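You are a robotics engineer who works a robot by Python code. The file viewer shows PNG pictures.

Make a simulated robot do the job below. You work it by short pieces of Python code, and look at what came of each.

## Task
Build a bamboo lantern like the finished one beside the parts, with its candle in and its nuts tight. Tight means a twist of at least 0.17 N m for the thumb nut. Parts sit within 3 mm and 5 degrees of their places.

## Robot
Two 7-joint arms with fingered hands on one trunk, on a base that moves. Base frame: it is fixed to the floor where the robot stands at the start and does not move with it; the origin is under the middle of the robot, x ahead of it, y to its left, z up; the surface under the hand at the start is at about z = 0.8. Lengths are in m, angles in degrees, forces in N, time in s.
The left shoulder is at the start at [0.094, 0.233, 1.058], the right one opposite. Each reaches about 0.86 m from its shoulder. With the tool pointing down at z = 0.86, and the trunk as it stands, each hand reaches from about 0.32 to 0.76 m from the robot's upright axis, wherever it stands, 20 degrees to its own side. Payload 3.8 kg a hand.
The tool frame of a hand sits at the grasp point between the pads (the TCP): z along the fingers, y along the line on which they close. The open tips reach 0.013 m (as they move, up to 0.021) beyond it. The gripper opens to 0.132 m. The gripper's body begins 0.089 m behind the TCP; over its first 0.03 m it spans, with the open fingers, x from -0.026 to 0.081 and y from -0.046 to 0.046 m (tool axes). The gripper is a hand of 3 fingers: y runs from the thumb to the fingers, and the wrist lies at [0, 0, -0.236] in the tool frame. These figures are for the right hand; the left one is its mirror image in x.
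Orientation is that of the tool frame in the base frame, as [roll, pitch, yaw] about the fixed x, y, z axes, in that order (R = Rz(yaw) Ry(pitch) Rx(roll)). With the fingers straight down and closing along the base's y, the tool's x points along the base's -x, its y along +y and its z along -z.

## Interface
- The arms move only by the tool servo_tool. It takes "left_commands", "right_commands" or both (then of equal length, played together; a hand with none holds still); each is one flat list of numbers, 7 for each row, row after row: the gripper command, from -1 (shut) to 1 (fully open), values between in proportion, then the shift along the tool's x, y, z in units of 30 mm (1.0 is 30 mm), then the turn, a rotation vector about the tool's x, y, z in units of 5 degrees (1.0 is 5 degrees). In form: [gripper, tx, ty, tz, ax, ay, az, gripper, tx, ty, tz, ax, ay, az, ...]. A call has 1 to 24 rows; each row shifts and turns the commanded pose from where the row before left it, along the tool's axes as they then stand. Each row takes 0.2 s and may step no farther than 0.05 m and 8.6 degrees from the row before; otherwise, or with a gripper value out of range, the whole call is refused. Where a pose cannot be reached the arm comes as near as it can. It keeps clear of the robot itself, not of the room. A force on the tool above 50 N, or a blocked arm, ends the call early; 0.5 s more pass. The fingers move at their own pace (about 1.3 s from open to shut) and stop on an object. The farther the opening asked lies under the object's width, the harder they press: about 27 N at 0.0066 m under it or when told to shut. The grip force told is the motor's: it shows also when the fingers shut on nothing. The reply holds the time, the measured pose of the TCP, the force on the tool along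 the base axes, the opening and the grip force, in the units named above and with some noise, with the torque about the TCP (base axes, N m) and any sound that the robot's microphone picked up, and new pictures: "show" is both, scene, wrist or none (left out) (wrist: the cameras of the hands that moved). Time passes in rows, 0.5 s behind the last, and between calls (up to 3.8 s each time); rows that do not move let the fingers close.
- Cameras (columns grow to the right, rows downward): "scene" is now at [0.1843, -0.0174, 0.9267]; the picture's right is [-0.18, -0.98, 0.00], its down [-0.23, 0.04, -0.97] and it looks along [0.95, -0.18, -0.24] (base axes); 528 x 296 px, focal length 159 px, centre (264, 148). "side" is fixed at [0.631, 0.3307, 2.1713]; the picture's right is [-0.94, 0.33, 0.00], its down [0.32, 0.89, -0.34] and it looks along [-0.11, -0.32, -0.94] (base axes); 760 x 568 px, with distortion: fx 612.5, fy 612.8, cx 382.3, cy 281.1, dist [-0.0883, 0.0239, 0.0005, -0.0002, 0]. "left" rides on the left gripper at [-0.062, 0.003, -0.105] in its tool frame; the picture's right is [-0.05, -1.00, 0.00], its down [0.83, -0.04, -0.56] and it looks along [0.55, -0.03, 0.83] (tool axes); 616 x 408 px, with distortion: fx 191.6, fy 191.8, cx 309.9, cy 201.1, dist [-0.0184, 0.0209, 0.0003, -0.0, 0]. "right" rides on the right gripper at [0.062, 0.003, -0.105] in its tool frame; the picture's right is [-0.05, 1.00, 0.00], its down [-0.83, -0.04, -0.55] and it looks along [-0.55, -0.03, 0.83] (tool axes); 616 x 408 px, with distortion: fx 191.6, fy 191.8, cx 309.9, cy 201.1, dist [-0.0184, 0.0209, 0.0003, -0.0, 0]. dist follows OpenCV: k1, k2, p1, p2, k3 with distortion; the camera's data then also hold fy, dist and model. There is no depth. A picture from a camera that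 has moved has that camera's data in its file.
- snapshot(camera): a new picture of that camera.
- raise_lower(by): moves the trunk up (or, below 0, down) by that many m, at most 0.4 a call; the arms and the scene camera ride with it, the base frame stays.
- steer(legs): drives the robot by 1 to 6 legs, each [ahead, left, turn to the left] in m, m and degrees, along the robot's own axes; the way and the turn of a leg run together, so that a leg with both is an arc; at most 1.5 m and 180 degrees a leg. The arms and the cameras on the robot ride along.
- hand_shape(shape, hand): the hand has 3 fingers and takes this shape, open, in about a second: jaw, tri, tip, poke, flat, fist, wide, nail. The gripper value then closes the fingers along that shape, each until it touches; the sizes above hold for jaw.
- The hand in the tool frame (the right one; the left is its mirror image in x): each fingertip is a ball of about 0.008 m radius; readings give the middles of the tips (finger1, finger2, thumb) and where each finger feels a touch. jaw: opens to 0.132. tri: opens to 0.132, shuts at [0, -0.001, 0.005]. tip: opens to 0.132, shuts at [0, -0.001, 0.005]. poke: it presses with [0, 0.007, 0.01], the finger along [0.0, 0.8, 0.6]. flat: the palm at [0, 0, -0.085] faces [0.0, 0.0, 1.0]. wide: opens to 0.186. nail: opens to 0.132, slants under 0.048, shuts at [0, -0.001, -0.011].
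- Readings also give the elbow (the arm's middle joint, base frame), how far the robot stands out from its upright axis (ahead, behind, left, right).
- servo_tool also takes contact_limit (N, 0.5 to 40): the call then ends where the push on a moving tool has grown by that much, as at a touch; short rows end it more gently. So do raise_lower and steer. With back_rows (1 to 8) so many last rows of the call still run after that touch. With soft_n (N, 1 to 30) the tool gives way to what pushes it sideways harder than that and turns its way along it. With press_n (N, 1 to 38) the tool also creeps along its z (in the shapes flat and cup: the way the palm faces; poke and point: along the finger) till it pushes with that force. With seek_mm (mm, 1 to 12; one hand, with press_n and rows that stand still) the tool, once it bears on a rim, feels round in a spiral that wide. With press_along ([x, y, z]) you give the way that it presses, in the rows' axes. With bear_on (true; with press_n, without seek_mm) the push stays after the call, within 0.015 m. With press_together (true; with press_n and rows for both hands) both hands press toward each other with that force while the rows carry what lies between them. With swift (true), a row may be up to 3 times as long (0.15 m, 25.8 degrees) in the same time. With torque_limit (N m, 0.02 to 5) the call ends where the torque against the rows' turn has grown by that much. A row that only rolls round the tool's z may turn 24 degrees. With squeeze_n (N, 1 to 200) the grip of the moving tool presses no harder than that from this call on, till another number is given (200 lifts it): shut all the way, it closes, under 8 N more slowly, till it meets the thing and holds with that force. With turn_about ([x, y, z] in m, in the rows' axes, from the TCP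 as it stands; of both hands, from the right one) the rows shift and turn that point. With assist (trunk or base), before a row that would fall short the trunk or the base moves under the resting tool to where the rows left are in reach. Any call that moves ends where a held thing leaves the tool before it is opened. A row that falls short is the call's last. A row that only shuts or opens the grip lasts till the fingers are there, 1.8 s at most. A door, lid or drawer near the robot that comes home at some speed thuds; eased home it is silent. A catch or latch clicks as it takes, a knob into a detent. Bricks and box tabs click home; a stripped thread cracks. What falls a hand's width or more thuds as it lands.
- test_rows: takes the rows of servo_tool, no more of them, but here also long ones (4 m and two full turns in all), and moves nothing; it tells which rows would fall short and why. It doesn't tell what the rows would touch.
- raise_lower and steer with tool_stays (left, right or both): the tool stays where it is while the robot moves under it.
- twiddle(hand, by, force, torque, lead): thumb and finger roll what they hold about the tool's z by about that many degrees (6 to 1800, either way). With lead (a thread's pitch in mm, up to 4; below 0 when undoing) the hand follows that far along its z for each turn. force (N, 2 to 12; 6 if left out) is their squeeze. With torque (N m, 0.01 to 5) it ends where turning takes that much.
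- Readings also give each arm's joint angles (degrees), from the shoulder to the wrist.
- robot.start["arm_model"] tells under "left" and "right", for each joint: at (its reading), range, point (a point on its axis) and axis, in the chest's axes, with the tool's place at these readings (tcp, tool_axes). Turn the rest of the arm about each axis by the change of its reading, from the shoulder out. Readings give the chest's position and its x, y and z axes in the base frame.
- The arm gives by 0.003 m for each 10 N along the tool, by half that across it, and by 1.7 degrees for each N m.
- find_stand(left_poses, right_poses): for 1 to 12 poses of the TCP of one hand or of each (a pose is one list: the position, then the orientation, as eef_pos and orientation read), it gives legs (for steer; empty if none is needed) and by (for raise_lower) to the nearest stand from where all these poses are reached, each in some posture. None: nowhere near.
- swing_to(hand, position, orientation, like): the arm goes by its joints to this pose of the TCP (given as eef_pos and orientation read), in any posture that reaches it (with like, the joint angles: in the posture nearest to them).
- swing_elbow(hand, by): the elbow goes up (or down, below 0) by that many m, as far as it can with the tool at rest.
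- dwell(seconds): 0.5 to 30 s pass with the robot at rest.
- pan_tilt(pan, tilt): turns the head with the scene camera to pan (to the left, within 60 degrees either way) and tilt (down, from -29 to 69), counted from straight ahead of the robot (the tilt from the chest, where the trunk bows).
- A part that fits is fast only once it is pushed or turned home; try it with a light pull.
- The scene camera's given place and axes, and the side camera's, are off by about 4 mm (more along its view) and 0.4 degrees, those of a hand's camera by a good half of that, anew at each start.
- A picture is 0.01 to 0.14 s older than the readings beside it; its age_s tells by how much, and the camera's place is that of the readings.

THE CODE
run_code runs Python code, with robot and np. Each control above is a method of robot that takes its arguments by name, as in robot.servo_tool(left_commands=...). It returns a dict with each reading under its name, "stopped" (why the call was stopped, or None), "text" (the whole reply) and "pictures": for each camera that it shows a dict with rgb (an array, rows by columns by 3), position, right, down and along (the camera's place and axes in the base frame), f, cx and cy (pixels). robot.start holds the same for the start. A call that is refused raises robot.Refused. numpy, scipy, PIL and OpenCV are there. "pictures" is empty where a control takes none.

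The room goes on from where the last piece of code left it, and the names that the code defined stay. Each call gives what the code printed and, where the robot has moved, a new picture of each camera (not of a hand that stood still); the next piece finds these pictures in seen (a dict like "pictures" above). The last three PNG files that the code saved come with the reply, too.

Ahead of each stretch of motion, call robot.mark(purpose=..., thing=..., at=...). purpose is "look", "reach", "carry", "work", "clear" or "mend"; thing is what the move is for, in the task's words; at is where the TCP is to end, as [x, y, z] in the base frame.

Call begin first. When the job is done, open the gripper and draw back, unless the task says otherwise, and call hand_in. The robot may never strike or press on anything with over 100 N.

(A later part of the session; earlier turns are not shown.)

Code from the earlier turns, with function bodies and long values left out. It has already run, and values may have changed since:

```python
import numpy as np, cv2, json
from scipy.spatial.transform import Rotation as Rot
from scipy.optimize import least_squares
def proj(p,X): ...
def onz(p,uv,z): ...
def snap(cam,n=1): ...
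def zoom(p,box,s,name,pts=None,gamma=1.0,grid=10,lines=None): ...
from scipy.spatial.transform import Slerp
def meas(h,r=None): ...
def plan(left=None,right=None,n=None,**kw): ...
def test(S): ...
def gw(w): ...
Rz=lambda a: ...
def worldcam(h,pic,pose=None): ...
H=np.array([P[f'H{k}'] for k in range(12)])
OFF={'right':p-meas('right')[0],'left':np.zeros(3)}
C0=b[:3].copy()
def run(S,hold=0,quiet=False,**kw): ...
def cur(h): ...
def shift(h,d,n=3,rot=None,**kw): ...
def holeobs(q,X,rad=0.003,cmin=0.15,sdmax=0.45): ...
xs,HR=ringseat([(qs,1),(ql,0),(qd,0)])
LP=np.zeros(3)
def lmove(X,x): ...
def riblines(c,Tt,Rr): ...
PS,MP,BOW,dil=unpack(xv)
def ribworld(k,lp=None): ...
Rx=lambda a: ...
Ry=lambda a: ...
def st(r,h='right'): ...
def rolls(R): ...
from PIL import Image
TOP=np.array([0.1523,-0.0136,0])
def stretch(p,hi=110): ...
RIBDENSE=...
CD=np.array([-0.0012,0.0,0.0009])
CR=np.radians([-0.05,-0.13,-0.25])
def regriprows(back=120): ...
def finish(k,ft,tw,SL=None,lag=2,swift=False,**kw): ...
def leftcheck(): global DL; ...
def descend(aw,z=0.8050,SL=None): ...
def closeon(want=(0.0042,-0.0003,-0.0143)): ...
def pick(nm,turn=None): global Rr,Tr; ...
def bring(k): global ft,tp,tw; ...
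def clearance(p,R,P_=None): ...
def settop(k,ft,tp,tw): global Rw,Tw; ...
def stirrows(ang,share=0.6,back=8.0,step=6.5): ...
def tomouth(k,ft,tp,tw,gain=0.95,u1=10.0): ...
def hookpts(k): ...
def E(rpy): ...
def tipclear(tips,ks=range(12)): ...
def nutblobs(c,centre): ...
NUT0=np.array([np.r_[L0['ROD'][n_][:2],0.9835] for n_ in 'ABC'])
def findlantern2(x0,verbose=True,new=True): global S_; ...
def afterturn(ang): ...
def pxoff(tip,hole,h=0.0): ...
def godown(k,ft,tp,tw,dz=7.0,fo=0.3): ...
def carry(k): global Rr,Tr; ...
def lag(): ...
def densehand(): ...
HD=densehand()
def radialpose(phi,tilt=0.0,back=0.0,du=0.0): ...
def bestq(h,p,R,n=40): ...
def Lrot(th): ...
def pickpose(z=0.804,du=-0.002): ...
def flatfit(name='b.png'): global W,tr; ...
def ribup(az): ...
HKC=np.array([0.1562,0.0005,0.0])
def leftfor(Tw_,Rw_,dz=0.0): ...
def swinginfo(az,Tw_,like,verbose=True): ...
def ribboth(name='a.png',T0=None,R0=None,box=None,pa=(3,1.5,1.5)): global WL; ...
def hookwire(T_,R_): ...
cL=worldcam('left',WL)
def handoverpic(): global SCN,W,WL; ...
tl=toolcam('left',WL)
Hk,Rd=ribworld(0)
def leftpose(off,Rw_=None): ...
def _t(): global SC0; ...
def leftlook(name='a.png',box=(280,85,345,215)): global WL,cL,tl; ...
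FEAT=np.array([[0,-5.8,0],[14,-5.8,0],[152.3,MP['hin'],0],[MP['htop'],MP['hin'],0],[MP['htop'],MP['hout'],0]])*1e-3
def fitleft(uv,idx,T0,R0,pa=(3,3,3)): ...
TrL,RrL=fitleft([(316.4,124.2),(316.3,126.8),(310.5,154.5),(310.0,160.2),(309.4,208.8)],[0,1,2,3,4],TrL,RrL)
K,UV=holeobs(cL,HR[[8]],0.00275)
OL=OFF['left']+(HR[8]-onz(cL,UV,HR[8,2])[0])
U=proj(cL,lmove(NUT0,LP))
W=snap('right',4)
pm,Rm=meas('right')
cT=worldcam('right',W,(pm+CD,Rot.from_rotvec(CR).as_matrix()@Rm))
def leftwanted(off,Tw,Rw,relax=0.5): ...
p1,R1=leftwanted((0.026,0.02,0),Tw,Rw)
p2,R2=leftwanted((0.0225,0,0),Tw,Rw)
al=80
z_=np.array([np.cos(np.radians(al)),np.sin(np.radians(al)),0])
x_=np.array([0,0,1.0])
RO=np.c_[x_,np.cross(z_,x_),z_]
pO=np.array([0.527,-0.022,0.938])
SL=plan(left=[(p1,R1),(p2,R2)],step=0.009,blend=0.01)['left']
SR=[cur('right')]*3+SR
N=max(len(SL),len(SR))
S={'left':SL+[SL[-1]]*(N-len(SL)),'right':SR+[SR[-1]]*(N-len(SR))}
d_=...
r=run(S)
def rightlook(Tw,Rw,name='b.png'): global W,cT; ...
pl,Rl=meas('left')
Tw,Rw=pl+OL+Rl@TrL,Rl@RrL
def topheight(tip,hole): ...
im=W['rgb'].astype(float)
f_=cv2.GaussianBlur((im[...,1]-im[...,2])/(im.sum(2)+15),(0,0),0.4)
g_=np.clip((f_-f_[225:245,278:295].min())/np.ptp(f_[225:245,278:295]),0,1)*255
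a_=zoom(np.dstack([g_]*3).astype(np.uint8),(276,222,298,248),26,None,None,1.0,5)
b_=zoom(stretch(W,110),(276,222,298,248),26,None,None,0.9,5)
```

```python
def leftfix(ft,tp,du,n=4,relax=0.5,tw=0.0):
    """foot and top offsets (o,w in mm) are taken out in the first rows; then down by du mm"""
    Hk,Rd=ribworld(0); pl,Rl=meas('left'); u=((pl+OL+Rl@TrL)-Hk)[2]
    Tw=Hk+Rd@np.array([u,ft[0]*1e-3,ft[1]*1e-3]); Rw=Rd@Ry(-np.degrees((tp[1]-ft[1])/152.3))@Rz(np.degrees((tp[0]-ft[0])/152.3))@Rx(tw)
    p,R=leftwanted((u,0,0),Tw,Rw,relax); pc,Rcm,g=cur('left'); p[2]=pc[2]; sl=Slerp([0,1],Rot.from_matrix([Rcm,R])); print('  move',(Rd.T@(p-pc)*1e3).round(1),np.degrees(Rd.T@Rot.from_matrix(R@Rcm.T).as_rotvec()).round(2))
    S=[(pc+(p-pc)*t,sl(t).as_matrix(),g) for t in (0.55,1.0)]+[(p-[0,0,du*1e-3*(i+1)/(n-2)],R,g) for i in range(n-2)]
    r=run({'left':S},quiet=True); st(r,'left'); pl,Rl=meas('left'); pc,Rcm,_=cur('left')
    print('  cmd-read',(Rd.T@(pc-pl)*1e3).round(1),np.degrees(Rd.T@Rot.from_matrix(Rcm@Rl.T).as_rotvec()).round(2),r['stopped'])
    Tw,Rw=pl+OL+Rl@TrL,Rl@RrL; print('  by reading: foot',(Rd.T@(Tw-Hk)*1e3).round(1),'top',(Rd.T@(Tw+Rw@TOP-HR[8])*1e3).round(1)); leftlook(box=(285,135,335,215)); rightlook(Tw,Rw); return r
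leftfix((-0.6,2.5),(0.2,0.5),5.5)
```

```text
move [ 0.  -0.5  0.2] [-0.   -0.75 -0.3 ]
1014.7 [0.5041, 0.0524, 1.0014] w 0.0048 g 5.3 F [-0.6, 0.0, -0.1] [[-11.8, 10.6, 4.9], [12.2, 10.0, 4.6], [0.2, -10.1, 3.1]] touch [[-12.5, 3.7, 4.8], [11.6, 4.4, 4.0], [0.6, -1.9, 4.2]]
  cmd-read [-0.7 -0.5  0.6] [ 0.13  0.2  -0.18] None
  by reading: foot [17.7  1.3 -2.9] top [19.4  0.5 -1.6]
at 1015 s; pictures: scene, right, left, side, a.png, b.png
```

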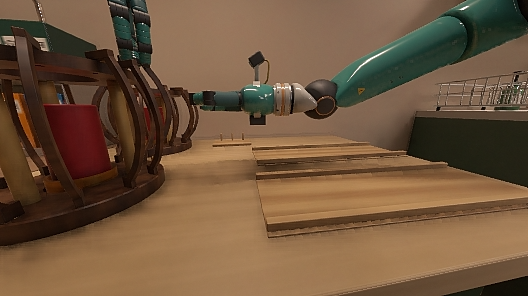

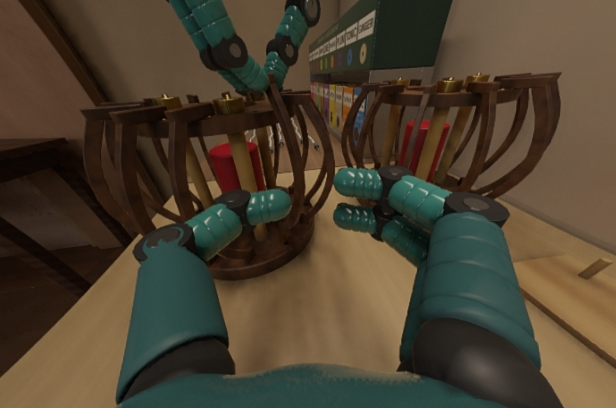

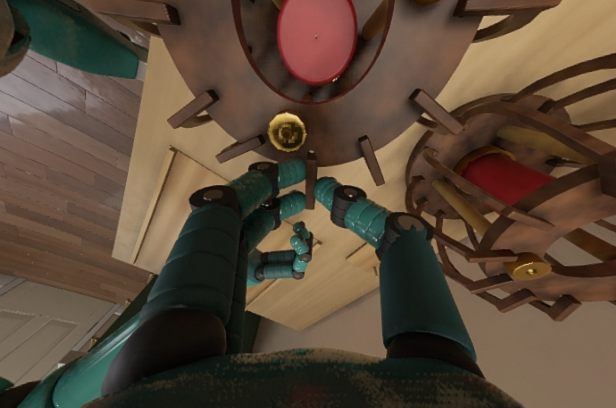

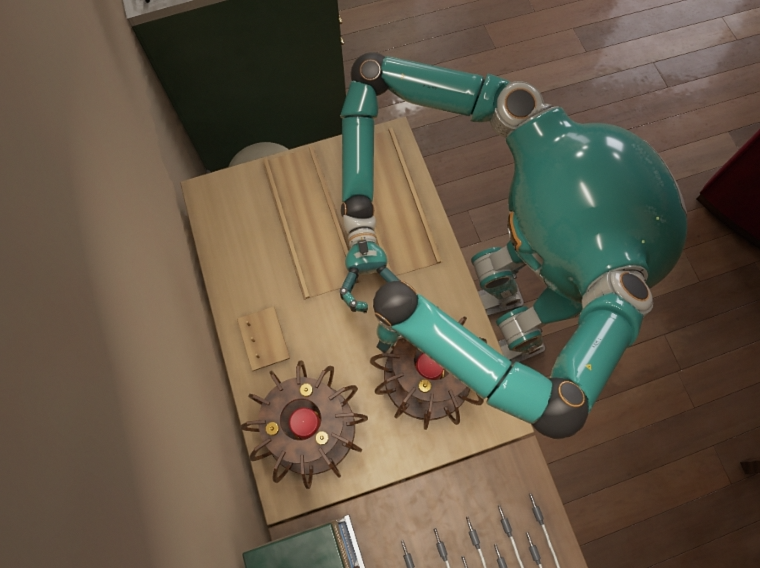

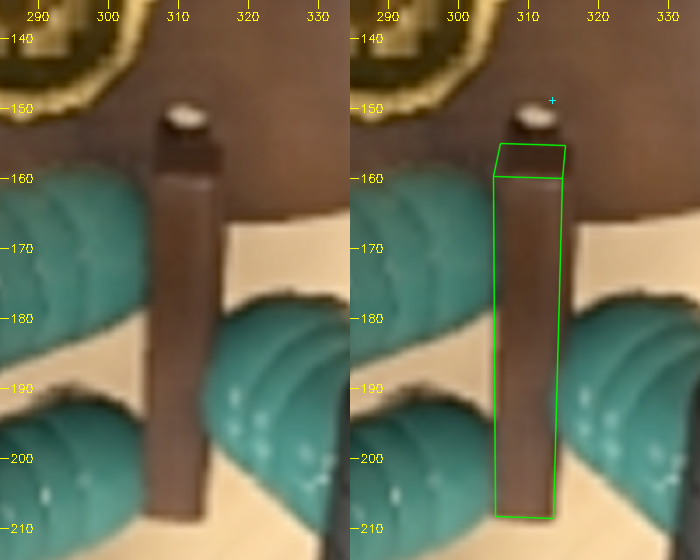

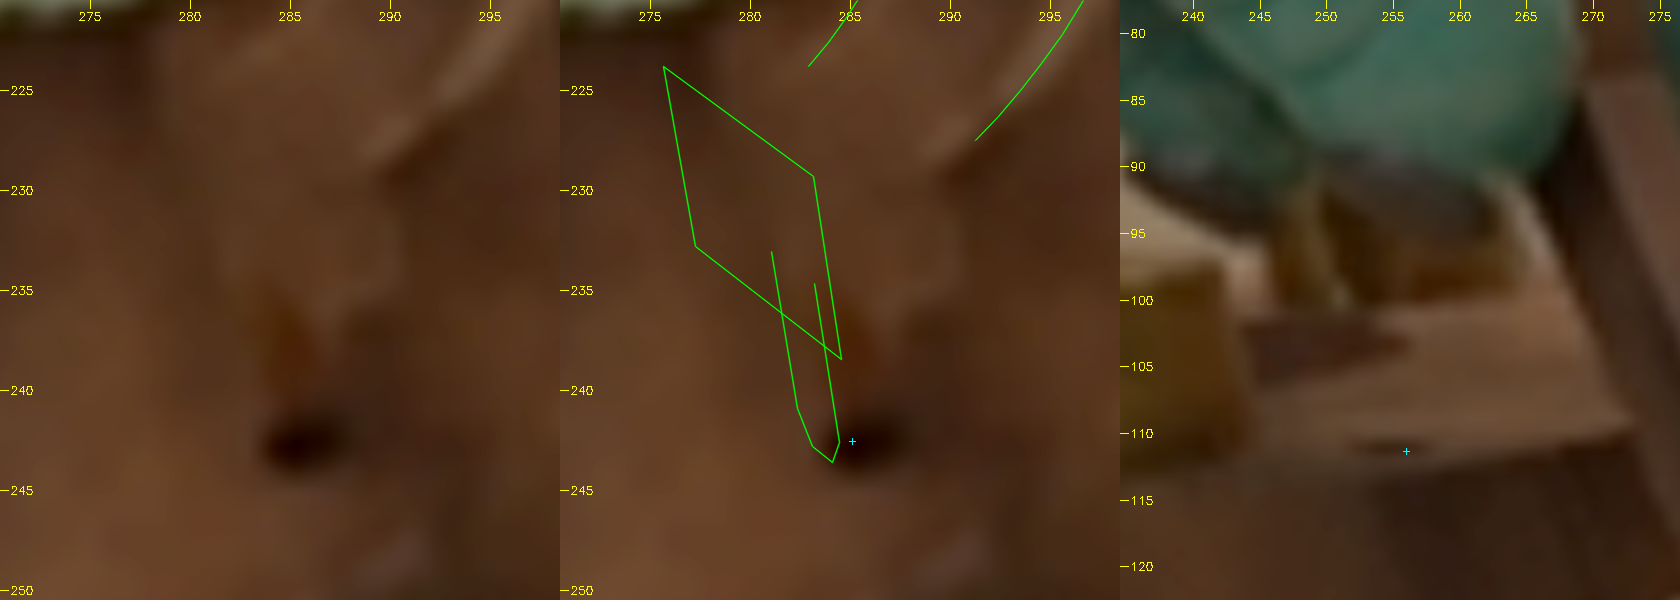

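```python
def leftdown(du,n=3,d=(0,0)):
    Hk,Rd=ribworld(0); r=shift('left',Rd@np.array([-du,d[0],d[1]])*1e-3,n,quiet=True); st(r,'left'); pl,Rl=meas('left'); pc,Rcm,_=cur('left')
    print('  cmd-read',(Rd.T@(pc-pl)*1e3).round(1),r['stopped']); Tw,Rw=pl+OL+Rl@TrL,Rl@RrL; print('  by reading: foot',(Rd.T@(Tw-Hk)*1e3).round(1),'top',(Rd.T@(Tw+Rw@TOP-HR[8])*1e3).round(1)); leftlook(box=(285,135,335,215)); rightlook(Tw,Rw); return r
r=leftdown(5.5,3,(0.3,0))
```

```text
1015.6 [0.504, 0.0527, 0.9965] w 0.0058 g 5.2 F [0.4, 0.6, 2.9] [[-11.6, 10.0, 5.3], [12.2, 10.0, 4.6], [0.2, -10.1, 3.1]] touch [[-12.5, 4.1, 4.2], [10.9, 3.5, 5.2], [-0.4, -2.6, 4.2]]
  cmd-read [-1.3  0.1  0.5] None
  by reading: foot [12.8  1.3 -2.6] top [14.5  0.2 -1.5]
at 1016 s; pictures: scene, left, side, a.png, b.png
```

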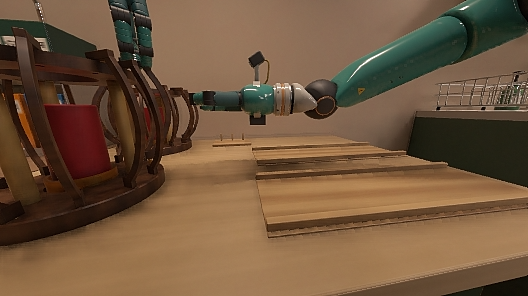

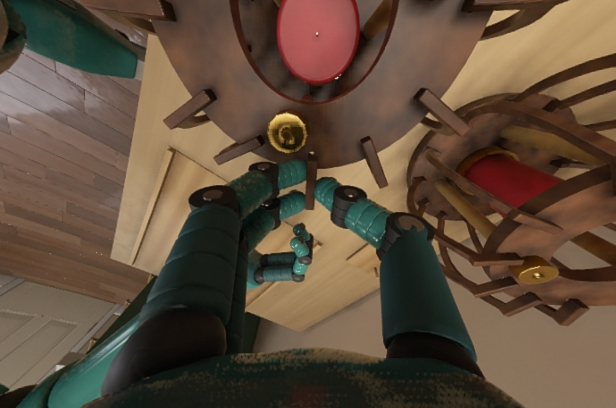

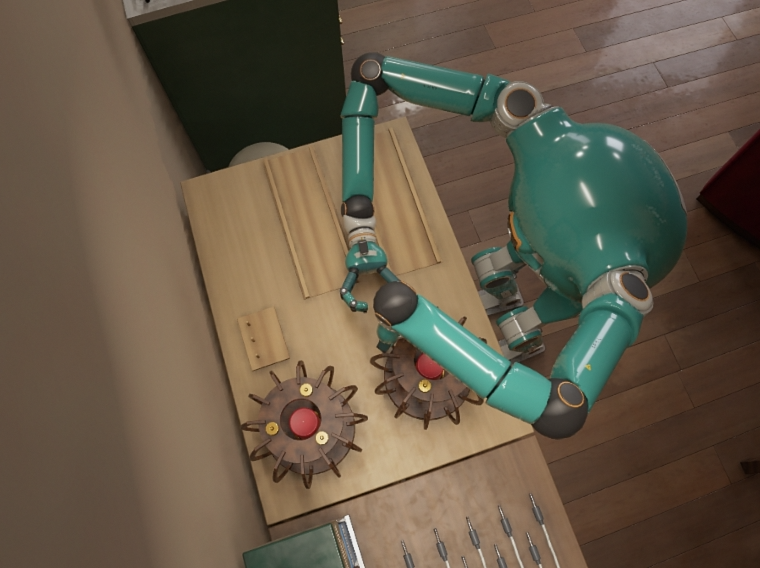

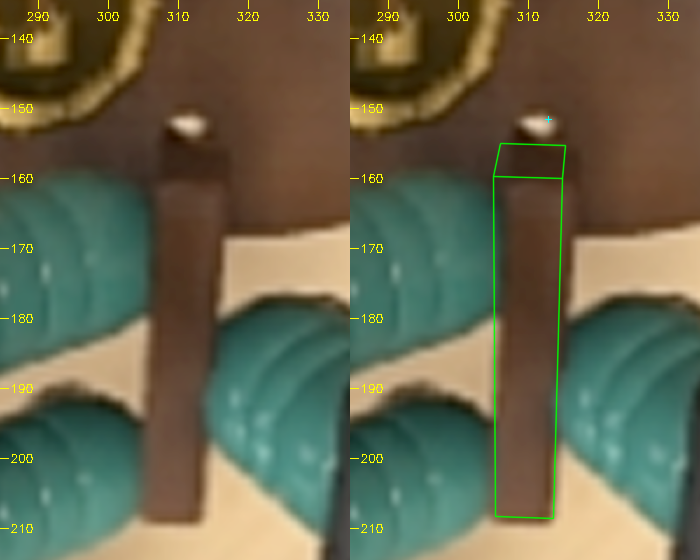

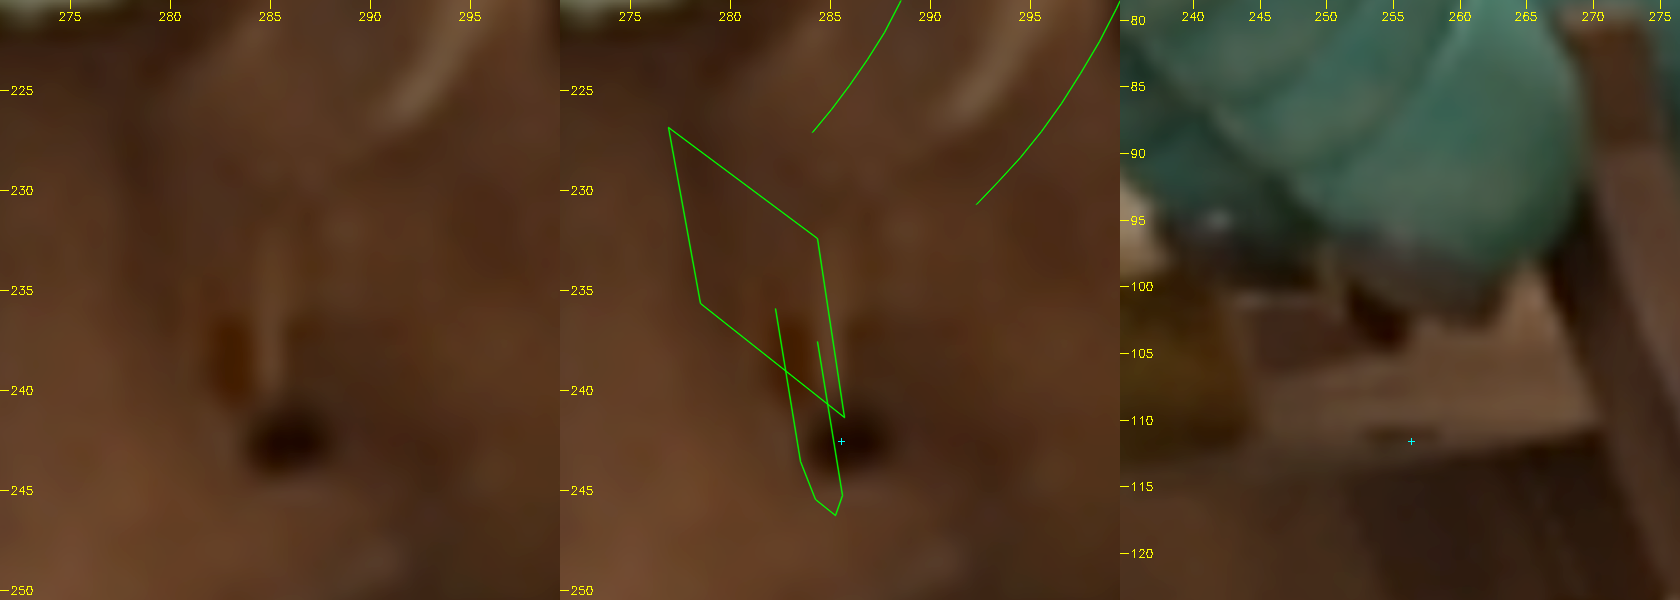

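```python
e_=pxoff((283.8,240.4),(285.9,242.6),0.0); print(e_)
robot.mark(purpose='mend',thing='rib',at=[float(x) for x in leftpose((0.006,0,0))[0]])
def leftliftfix(ft,tp,up,relax=0.5):
    Hk,Rd=ribworld(0); pl,Rl=meas('left'); u=((pl+OL+Rl@TrL)-Hk)[2]
    Tw=Hk+Rd@np.array([u,ft[0]*1e-3,ft[1]*1e-3]); Rw=Rd@Ry(-np.degrees((tp[1]-ft[1])/152.3))@Rz(np.degrees((tp[0]-ft[0])/152.3))
    p,R=leftwanted((u,0,0),Tw,Rw,relax); pc,Rcm,g=cur('left'); p[2]=pc[2]+up*1e-3; sl=Slerp([0,1],Rot.from_matrix([Rcm,R])); print('  move',(Rd.T@(p-pc)*1e3).round(1),np.degrees(Rd.T@Rot.from_matrix(R@Rcm.T).as_rotvec()).round(2))
    r=run({'left':[(pc+(p-pc)*[0.1,0.1,0.9],sl(0.1).as_matrix(),g),(pc+(p-pc)*[0.6,0.6,1],sl(0.6).as_matrix(),g),(p,R,g)]},quiet=True); st(r,'left'); pl,Rl=meas('left'); pc,Rcm,_=cur('left')
    print('  cmd-read',(Rd.T@(pc-pl)*1e3).round(1),np.degrees(Rd.T@Rot.from_matrix(Rcm@Rl.T).as_rotvec()).round(2),r['stopped'])
    Tw,Rw=pl+OL+Rl@TrL,Rl@RrL; print('  by reading: foot',(Rd.T@(Tw-Hk)*1e3).round(1),'top',(Rd.T@(Tw+Rw@TOP-HR[8])*1e3).round(1)); leftlook(box=(285,135,335,215)); rightlook(Tw,Rw); return r
r=leftliftfix((0.9*e_[1],0.9*e_[2]),(0.0,0.0),3.2)
```

```text
[ 0.  -5.   0.6]
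  move [ 3.2 -0.3 -0.2] [-0.   -0.2  -1.69]
1016.4 [0.5036, 0.0538, 0.9981] w 0.0058 g 4.8 F [0.5, -0.6, 0.1] [[-11.6, 10.0, 5.3], [12.2, 10.0, 4.6], [0.2, -10.1, 3.1]] touch [[-11.8, 2.9, 4.5], [11.4, 3.9, 5.0], [-0.2, -3.9, 4.5]]
  cmd-read [ 0.3  0.9 -0. ] [-0.06  0.17 -0.18] None
  by reading: foot [14.5  4.6 -3.1] top [15.7 -0.7 -1.2]
at 1016 s; pictures: scene, side, a.png, b.png
```

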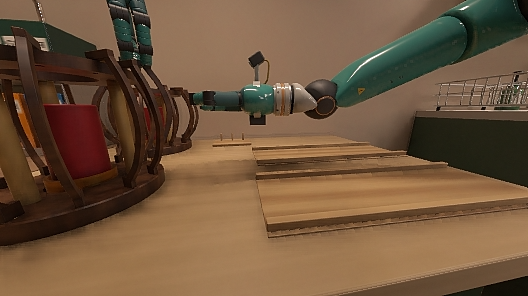

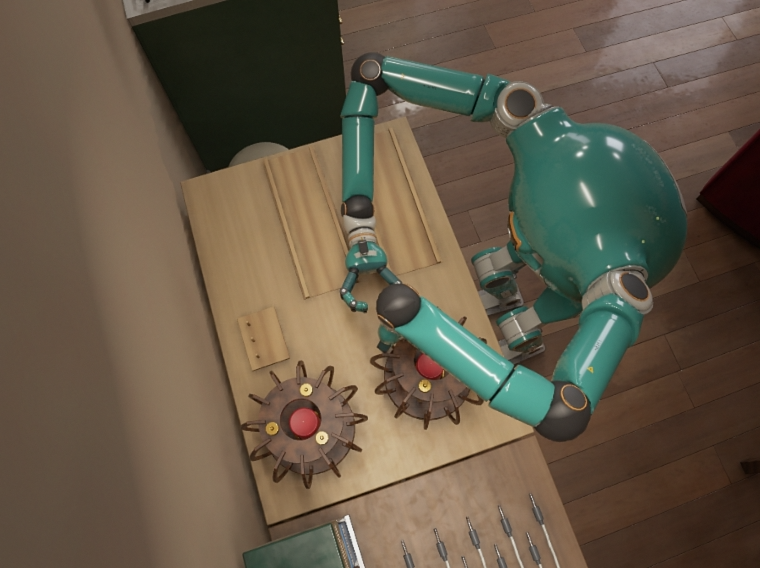

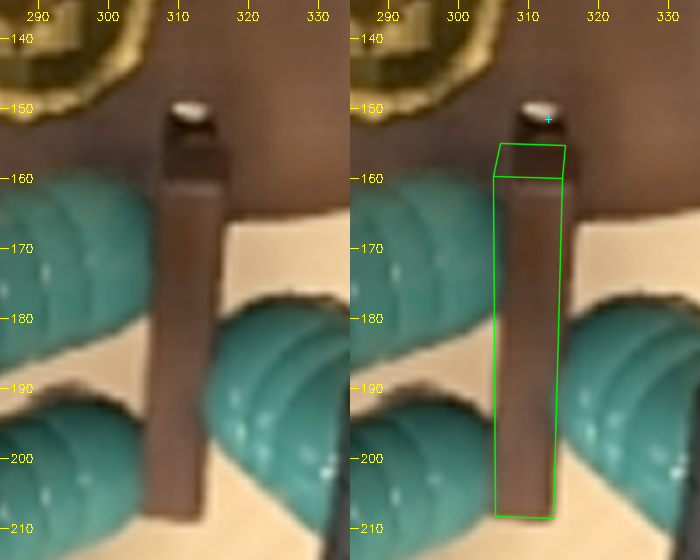

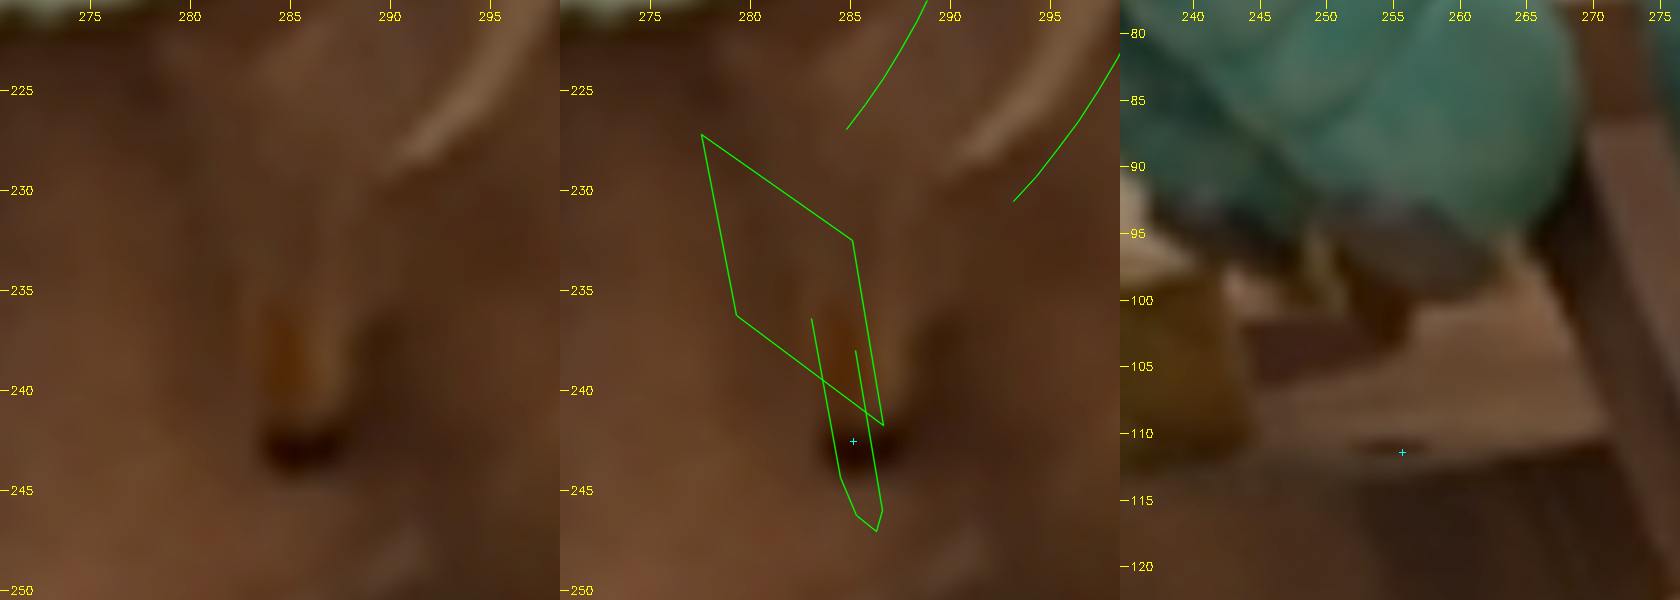

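```python
robot.mark(purpose='carry',thing='rib',at=[float(x) for x in leftpose((0.006,0,0))[0]])
r=leftfix((-1.5,0.8),(0.7,0.3),3.0,n=5,relax=0.5)
```

```text
move [ 0.  -1.3 -0.3] [-0.   -0.19 -0.83]
1017.6 [0.5032, 0.0537, 0.9941] w 0.0058 g 4.8 F [-0.4, -0.9, 0.2] [[-11.6, 10.0, 5.3], [12.2, 10.0, 4.6], [0.2, -10.1, 3.1]] touch [[-12.5, 4.1, 4.2], [12.4, 3.6, 4.9], [0.0, -3.3, 3.8]]
  cmd-read [ 1.3 -0.2  0.1] [0.05 0.35 0.27] None
  by reading: foot [10.7  8.1 -4.5] top [11.4 -0.6 -1.7]
at 1018 s; pictures: scene, left, side, a.png, b.png
```

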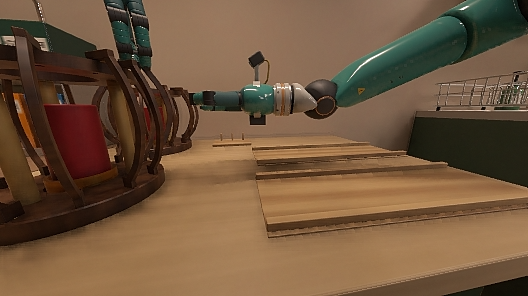

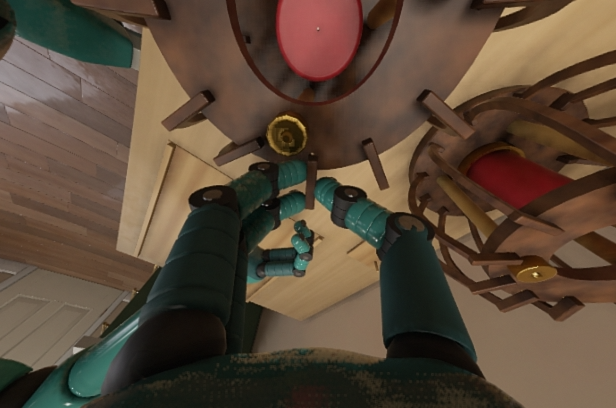

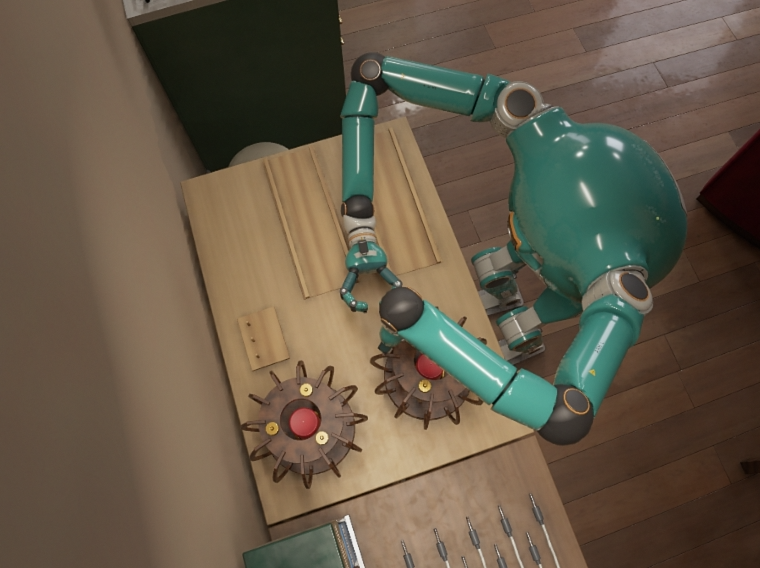

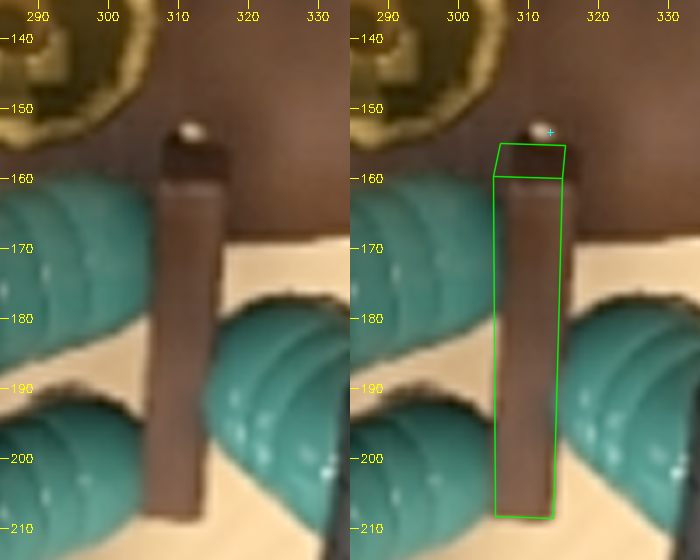

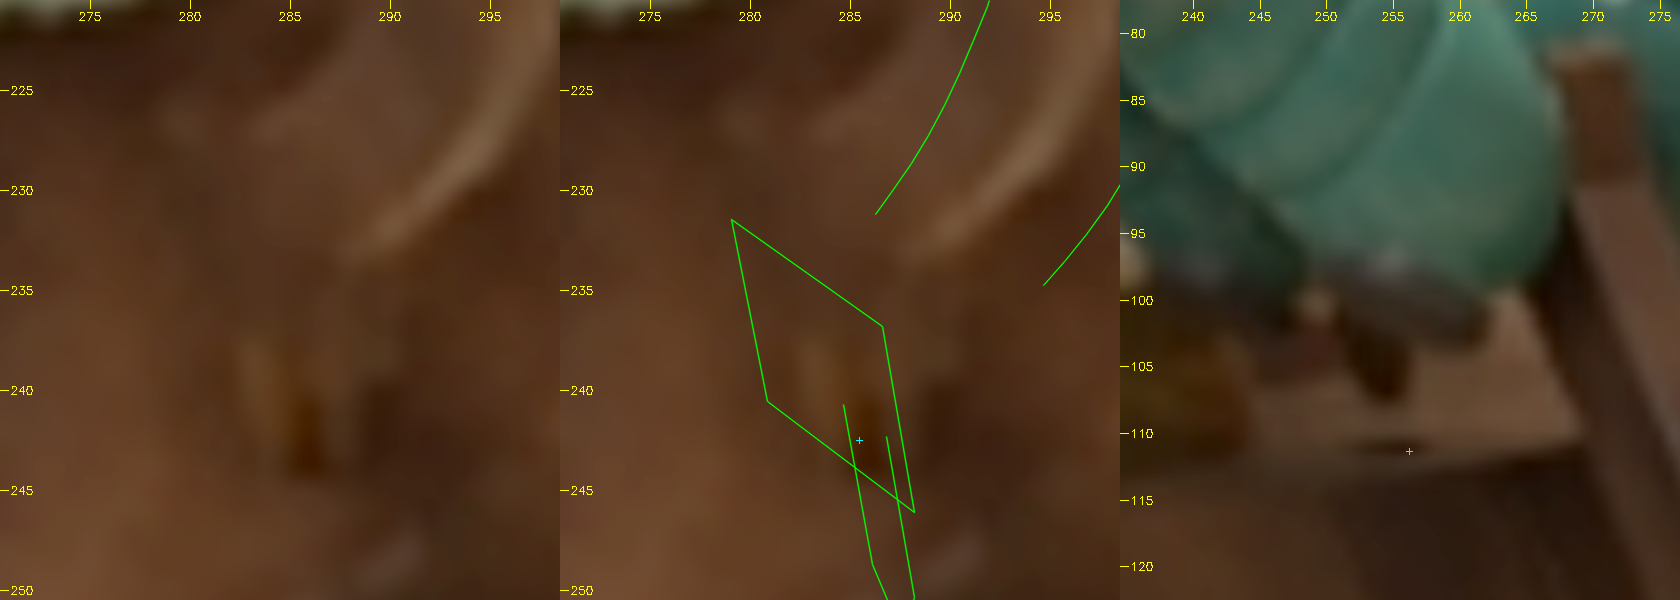

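```python
r=leftdown(6.0,4)
```

```text
1018.7 [0.5035, 0.0532, 0.9906] w 0.006 g 5.1 F [0.3, 0.5, 3.7] [[-11.8, 9.8, 4.0], [12.2, 10.0, 4.6], [0.2, -10.1, 3.1]] touch [[-10.3, 3.6, 4.4], [13.1, 4.2, 4.9], [-0.1, -3.1, 3.2]]
  cmd-read [-1.2 -0.8  0.2] None
  by reading: foot [ 7.2  9.  -4.2] top [ 7.9 -0.  -1.7]
at 1019 s; pictures: scene, left, side, a.png, b.png
```

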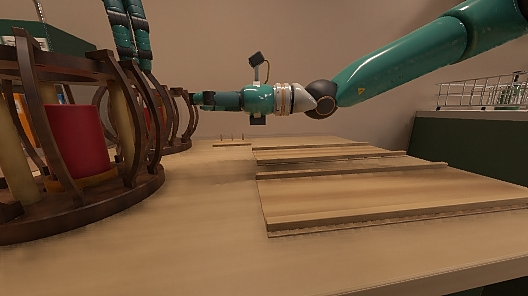

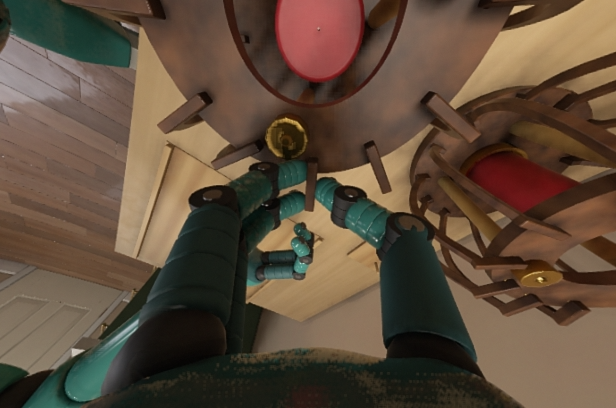

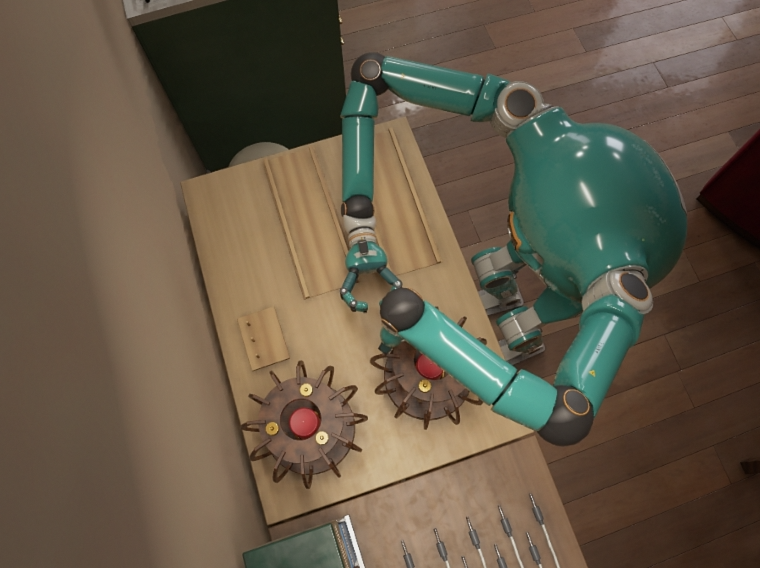

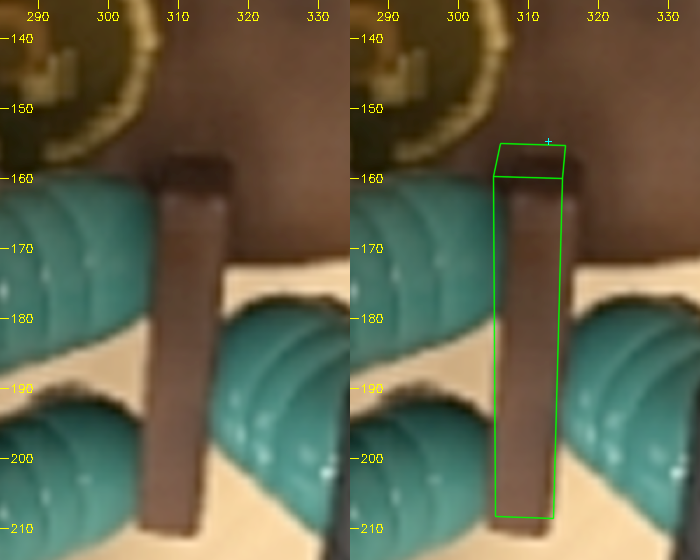

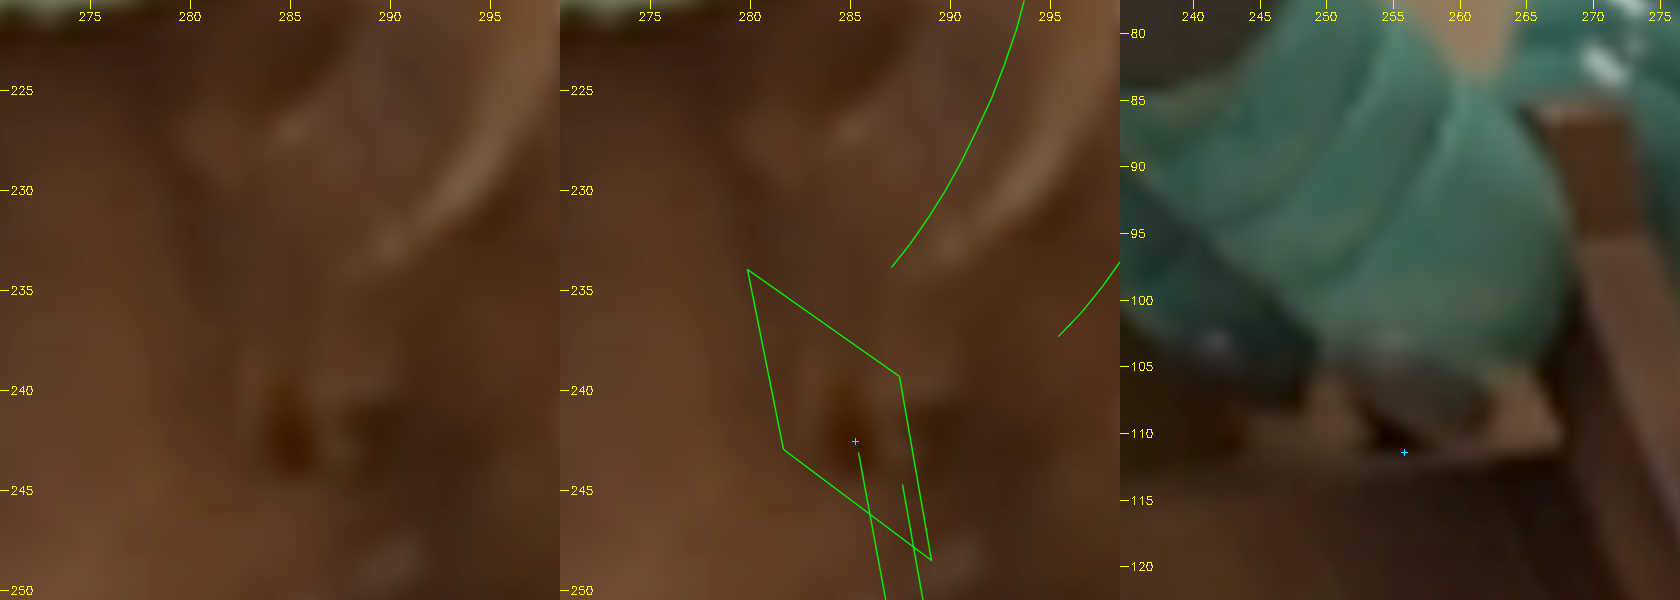

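```python
W=snap('right',10); WL=snap('left',10)
a_=zoom(stretch(W,130),(238,96,272,120),26,None,None,0.75,5); b_=zoom(stretch(WL,130),(298,146,326,170),26,None,None,0.75,5); Image.fromarray(np.hstack([a_,b_])).save('a.png')
r=robot.dwell(seconds=0.5); print(r['left_force'] if 'left_force' in r else [k for k in r if 'force' in k], r.get('left_torque'))
```

```text
['left_ft_force', 'left_mean force', 'left_finger_force', 'right_ft_force', 'right_mean force', 'right_finger_force'] [0.0, 0.03, 0.01]
at 1019 s; pictures: scene, side, a.png
```

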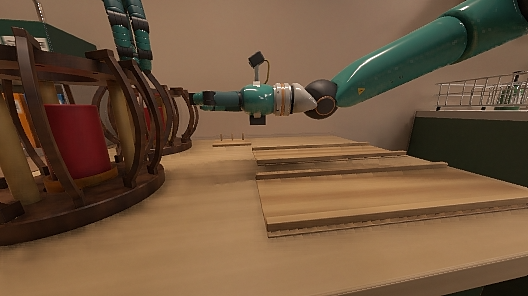

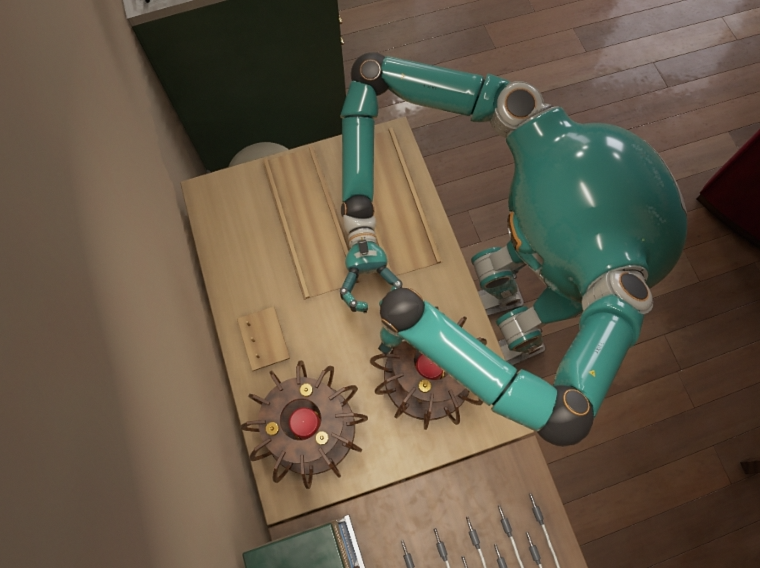

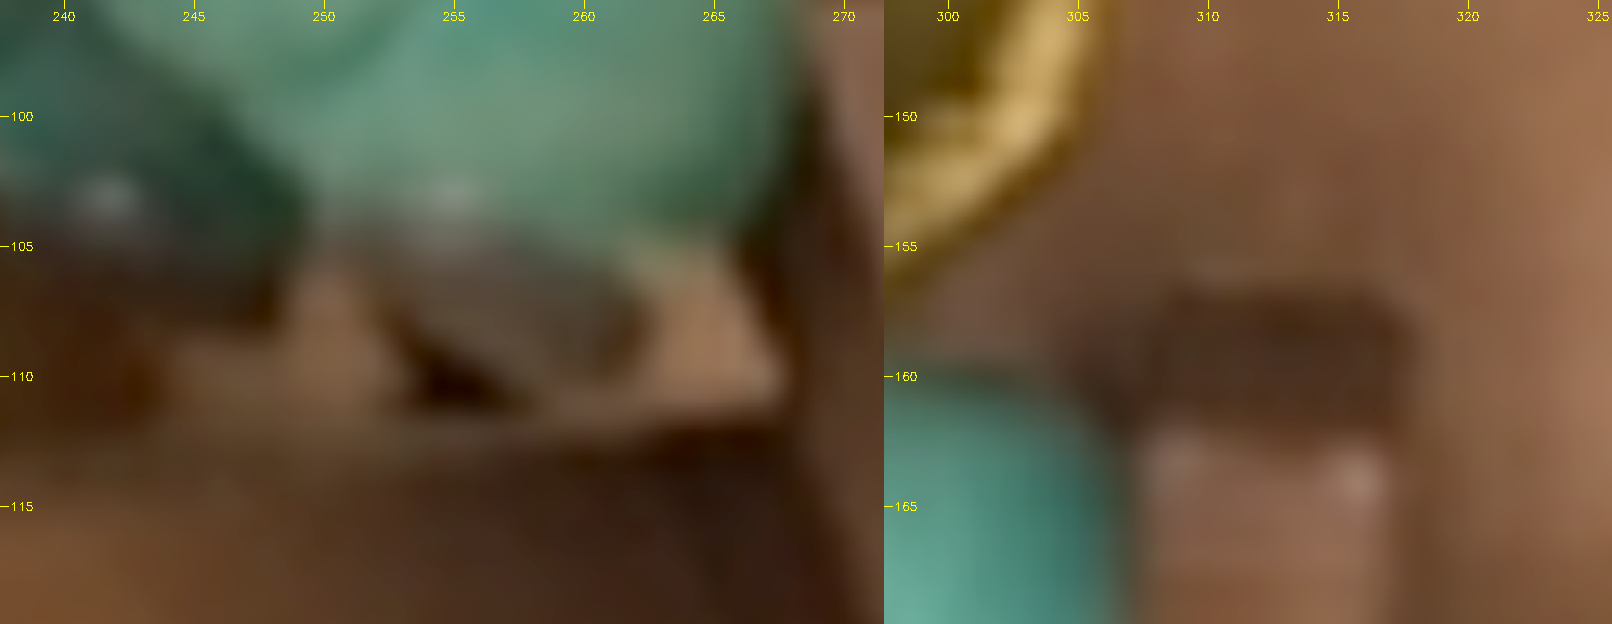

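```python
pc,Rcm,g=cur('left'); robot.mark(purpose='clear',thing='rib',at=[float(x) for x in pc+[0,0,0.002]])
r=run({'left':[(pc+[0,0,0.001],Rcm,g),(pc+[0,0,0.0015],Rcm,gw(0.008)),(pc+[0,0,0.002],Rcm,gw(0.012))]},quiet=True); st(r,'left'); print(r['text'][:400])
leftlook(box=(285,135,335,215)); rightlook(*ribworld(0))
```

```text
1020.4 [0.5033, 0.0543, 0.9911] w 0.0104 g 0.1 F [1.0, -0.3, 0.4] [[-11.6, 11.3, 3.8], [12.1, 13.0, 4.9], [-0.1, -11.8, 2.6]] touch [[-17.8, 14.7, 6.0], None, None]
clock: 1020.4
left_eef_pos: [0.5033, 0.0543, 0.9911]
left_orientation: [175.8, -3.3, -57.9]
left_ft_force: [1.0, -0.3, 0.4]
left_torque: [0.0, -0.01, 0.01]
left_gripper_width: 0.0104
left_finger_force: 0.1
left_shape: jaw
left_fingertips: [[-0.0116, 0.0113, 0.0038], [0.0121, 0.013, 0.0049], [-0.0001, -0.0118, 0.0026]]
left_touch: [[-0.0178, 0.0147, 0.006], -, -]
left_joint angles: [144.8, 67.0, -9
at 1020 s; pictures: scene, left, side, a.png, b.png
```

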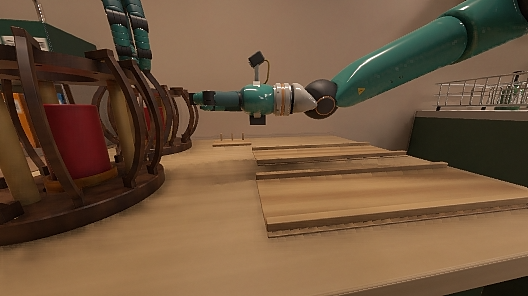

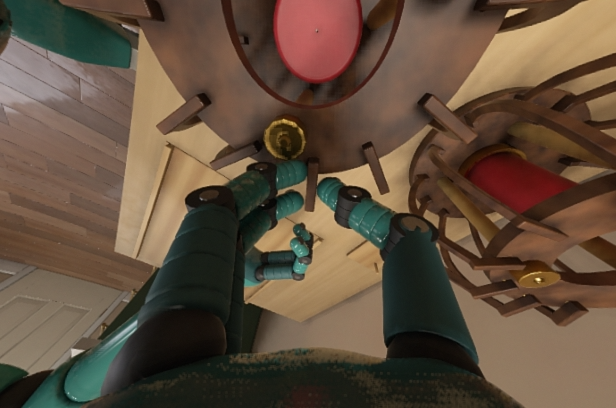

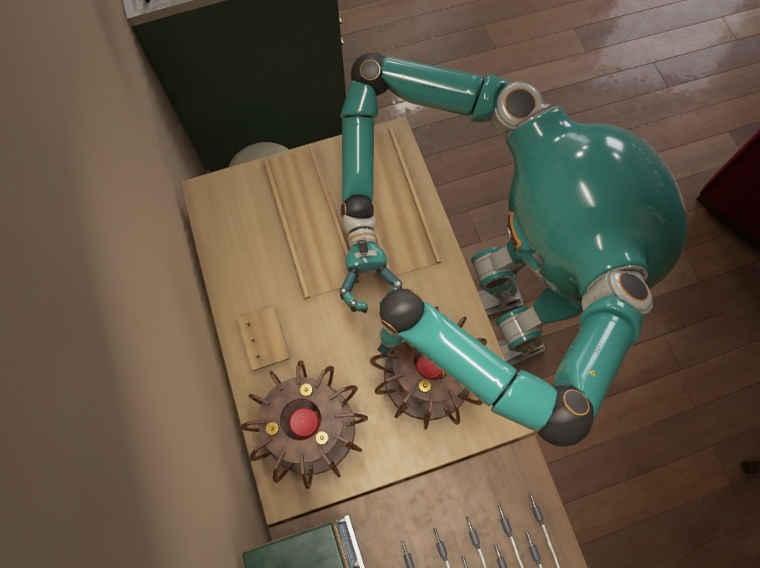

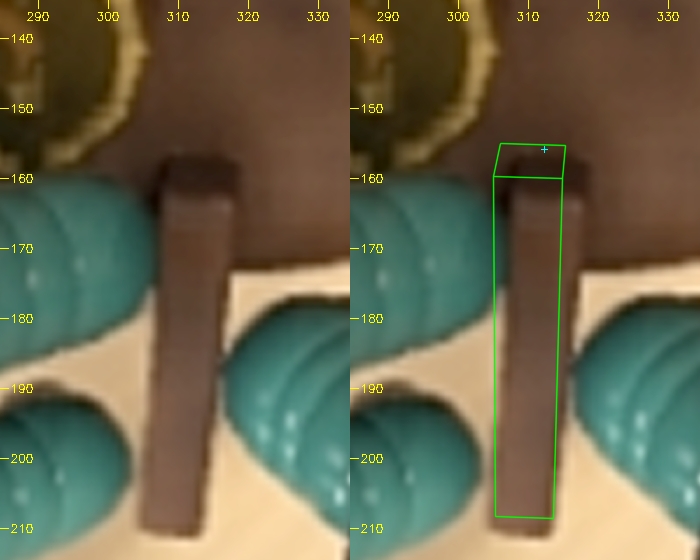

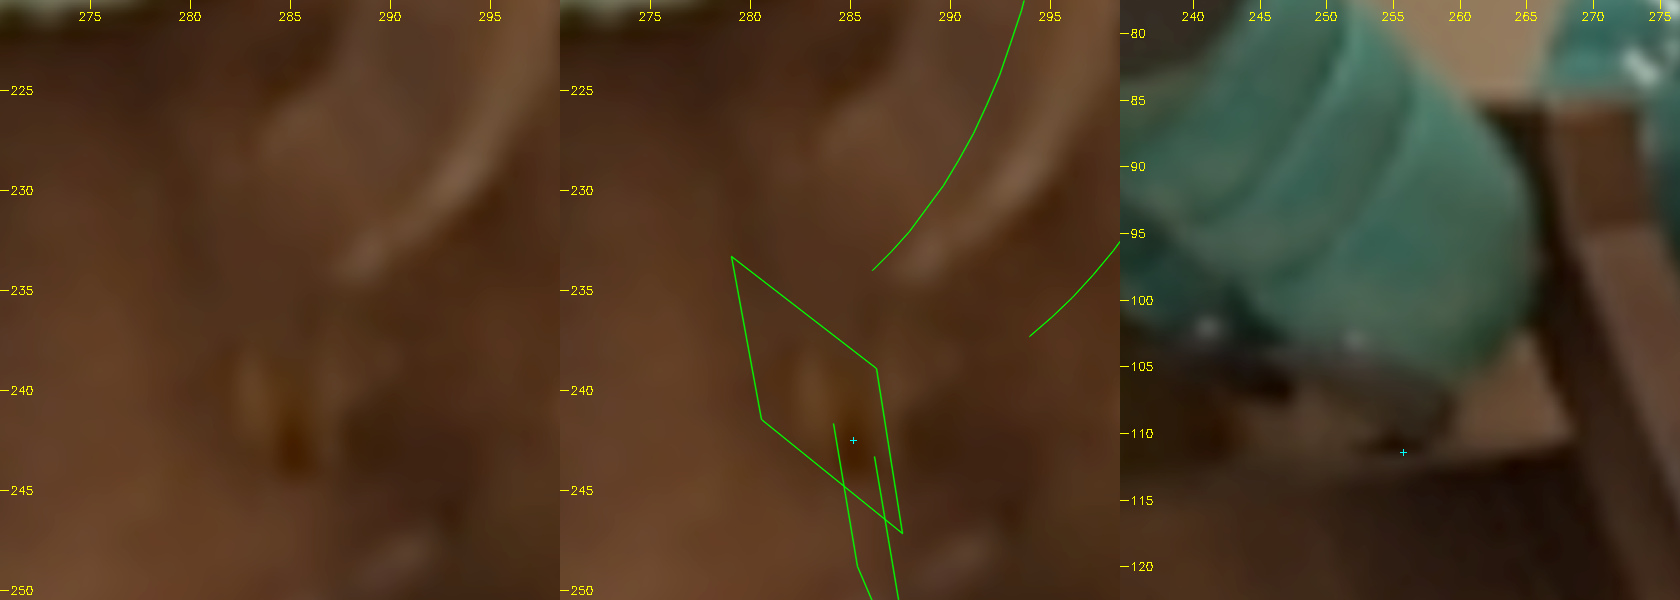

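```python
WL=snap('left',10); pl,Rl=meas('left'); cL=worldcam('left',WL,(pl+OL,Rl))
def circ3(P0,rad,n=40):
    t=np.linspace(0,2*np.pi,n); return P0+rad*np.c_[np.cos(t),np.sin(t),0*t]
nutA=lmove(NUT0,LP)[0]; ringc=np.r_[C0[:2],HR[8,2]]
L_=[proj(cL,circ3(HR[8],0.00275)),proj(cL,circ3(nutA,0.0117)),proj(cL,circ3(ringc,0.082,400))]+[proj(cL,w_) for w_ in hookwire(Hk+[0,0,0.0088],Rd)[:2]]
box=(264,112,336,216); a_=zoom(stretch(WL,170),box,10,None,None,0.7,10); b_=zoom(stretch(WL,170),box,10,None,None,0.7,10,L_); Image.fromarray(np.hstack([a_,b_])).save('a.png')
```

```text
at 1020 s; pictures: a.png
```

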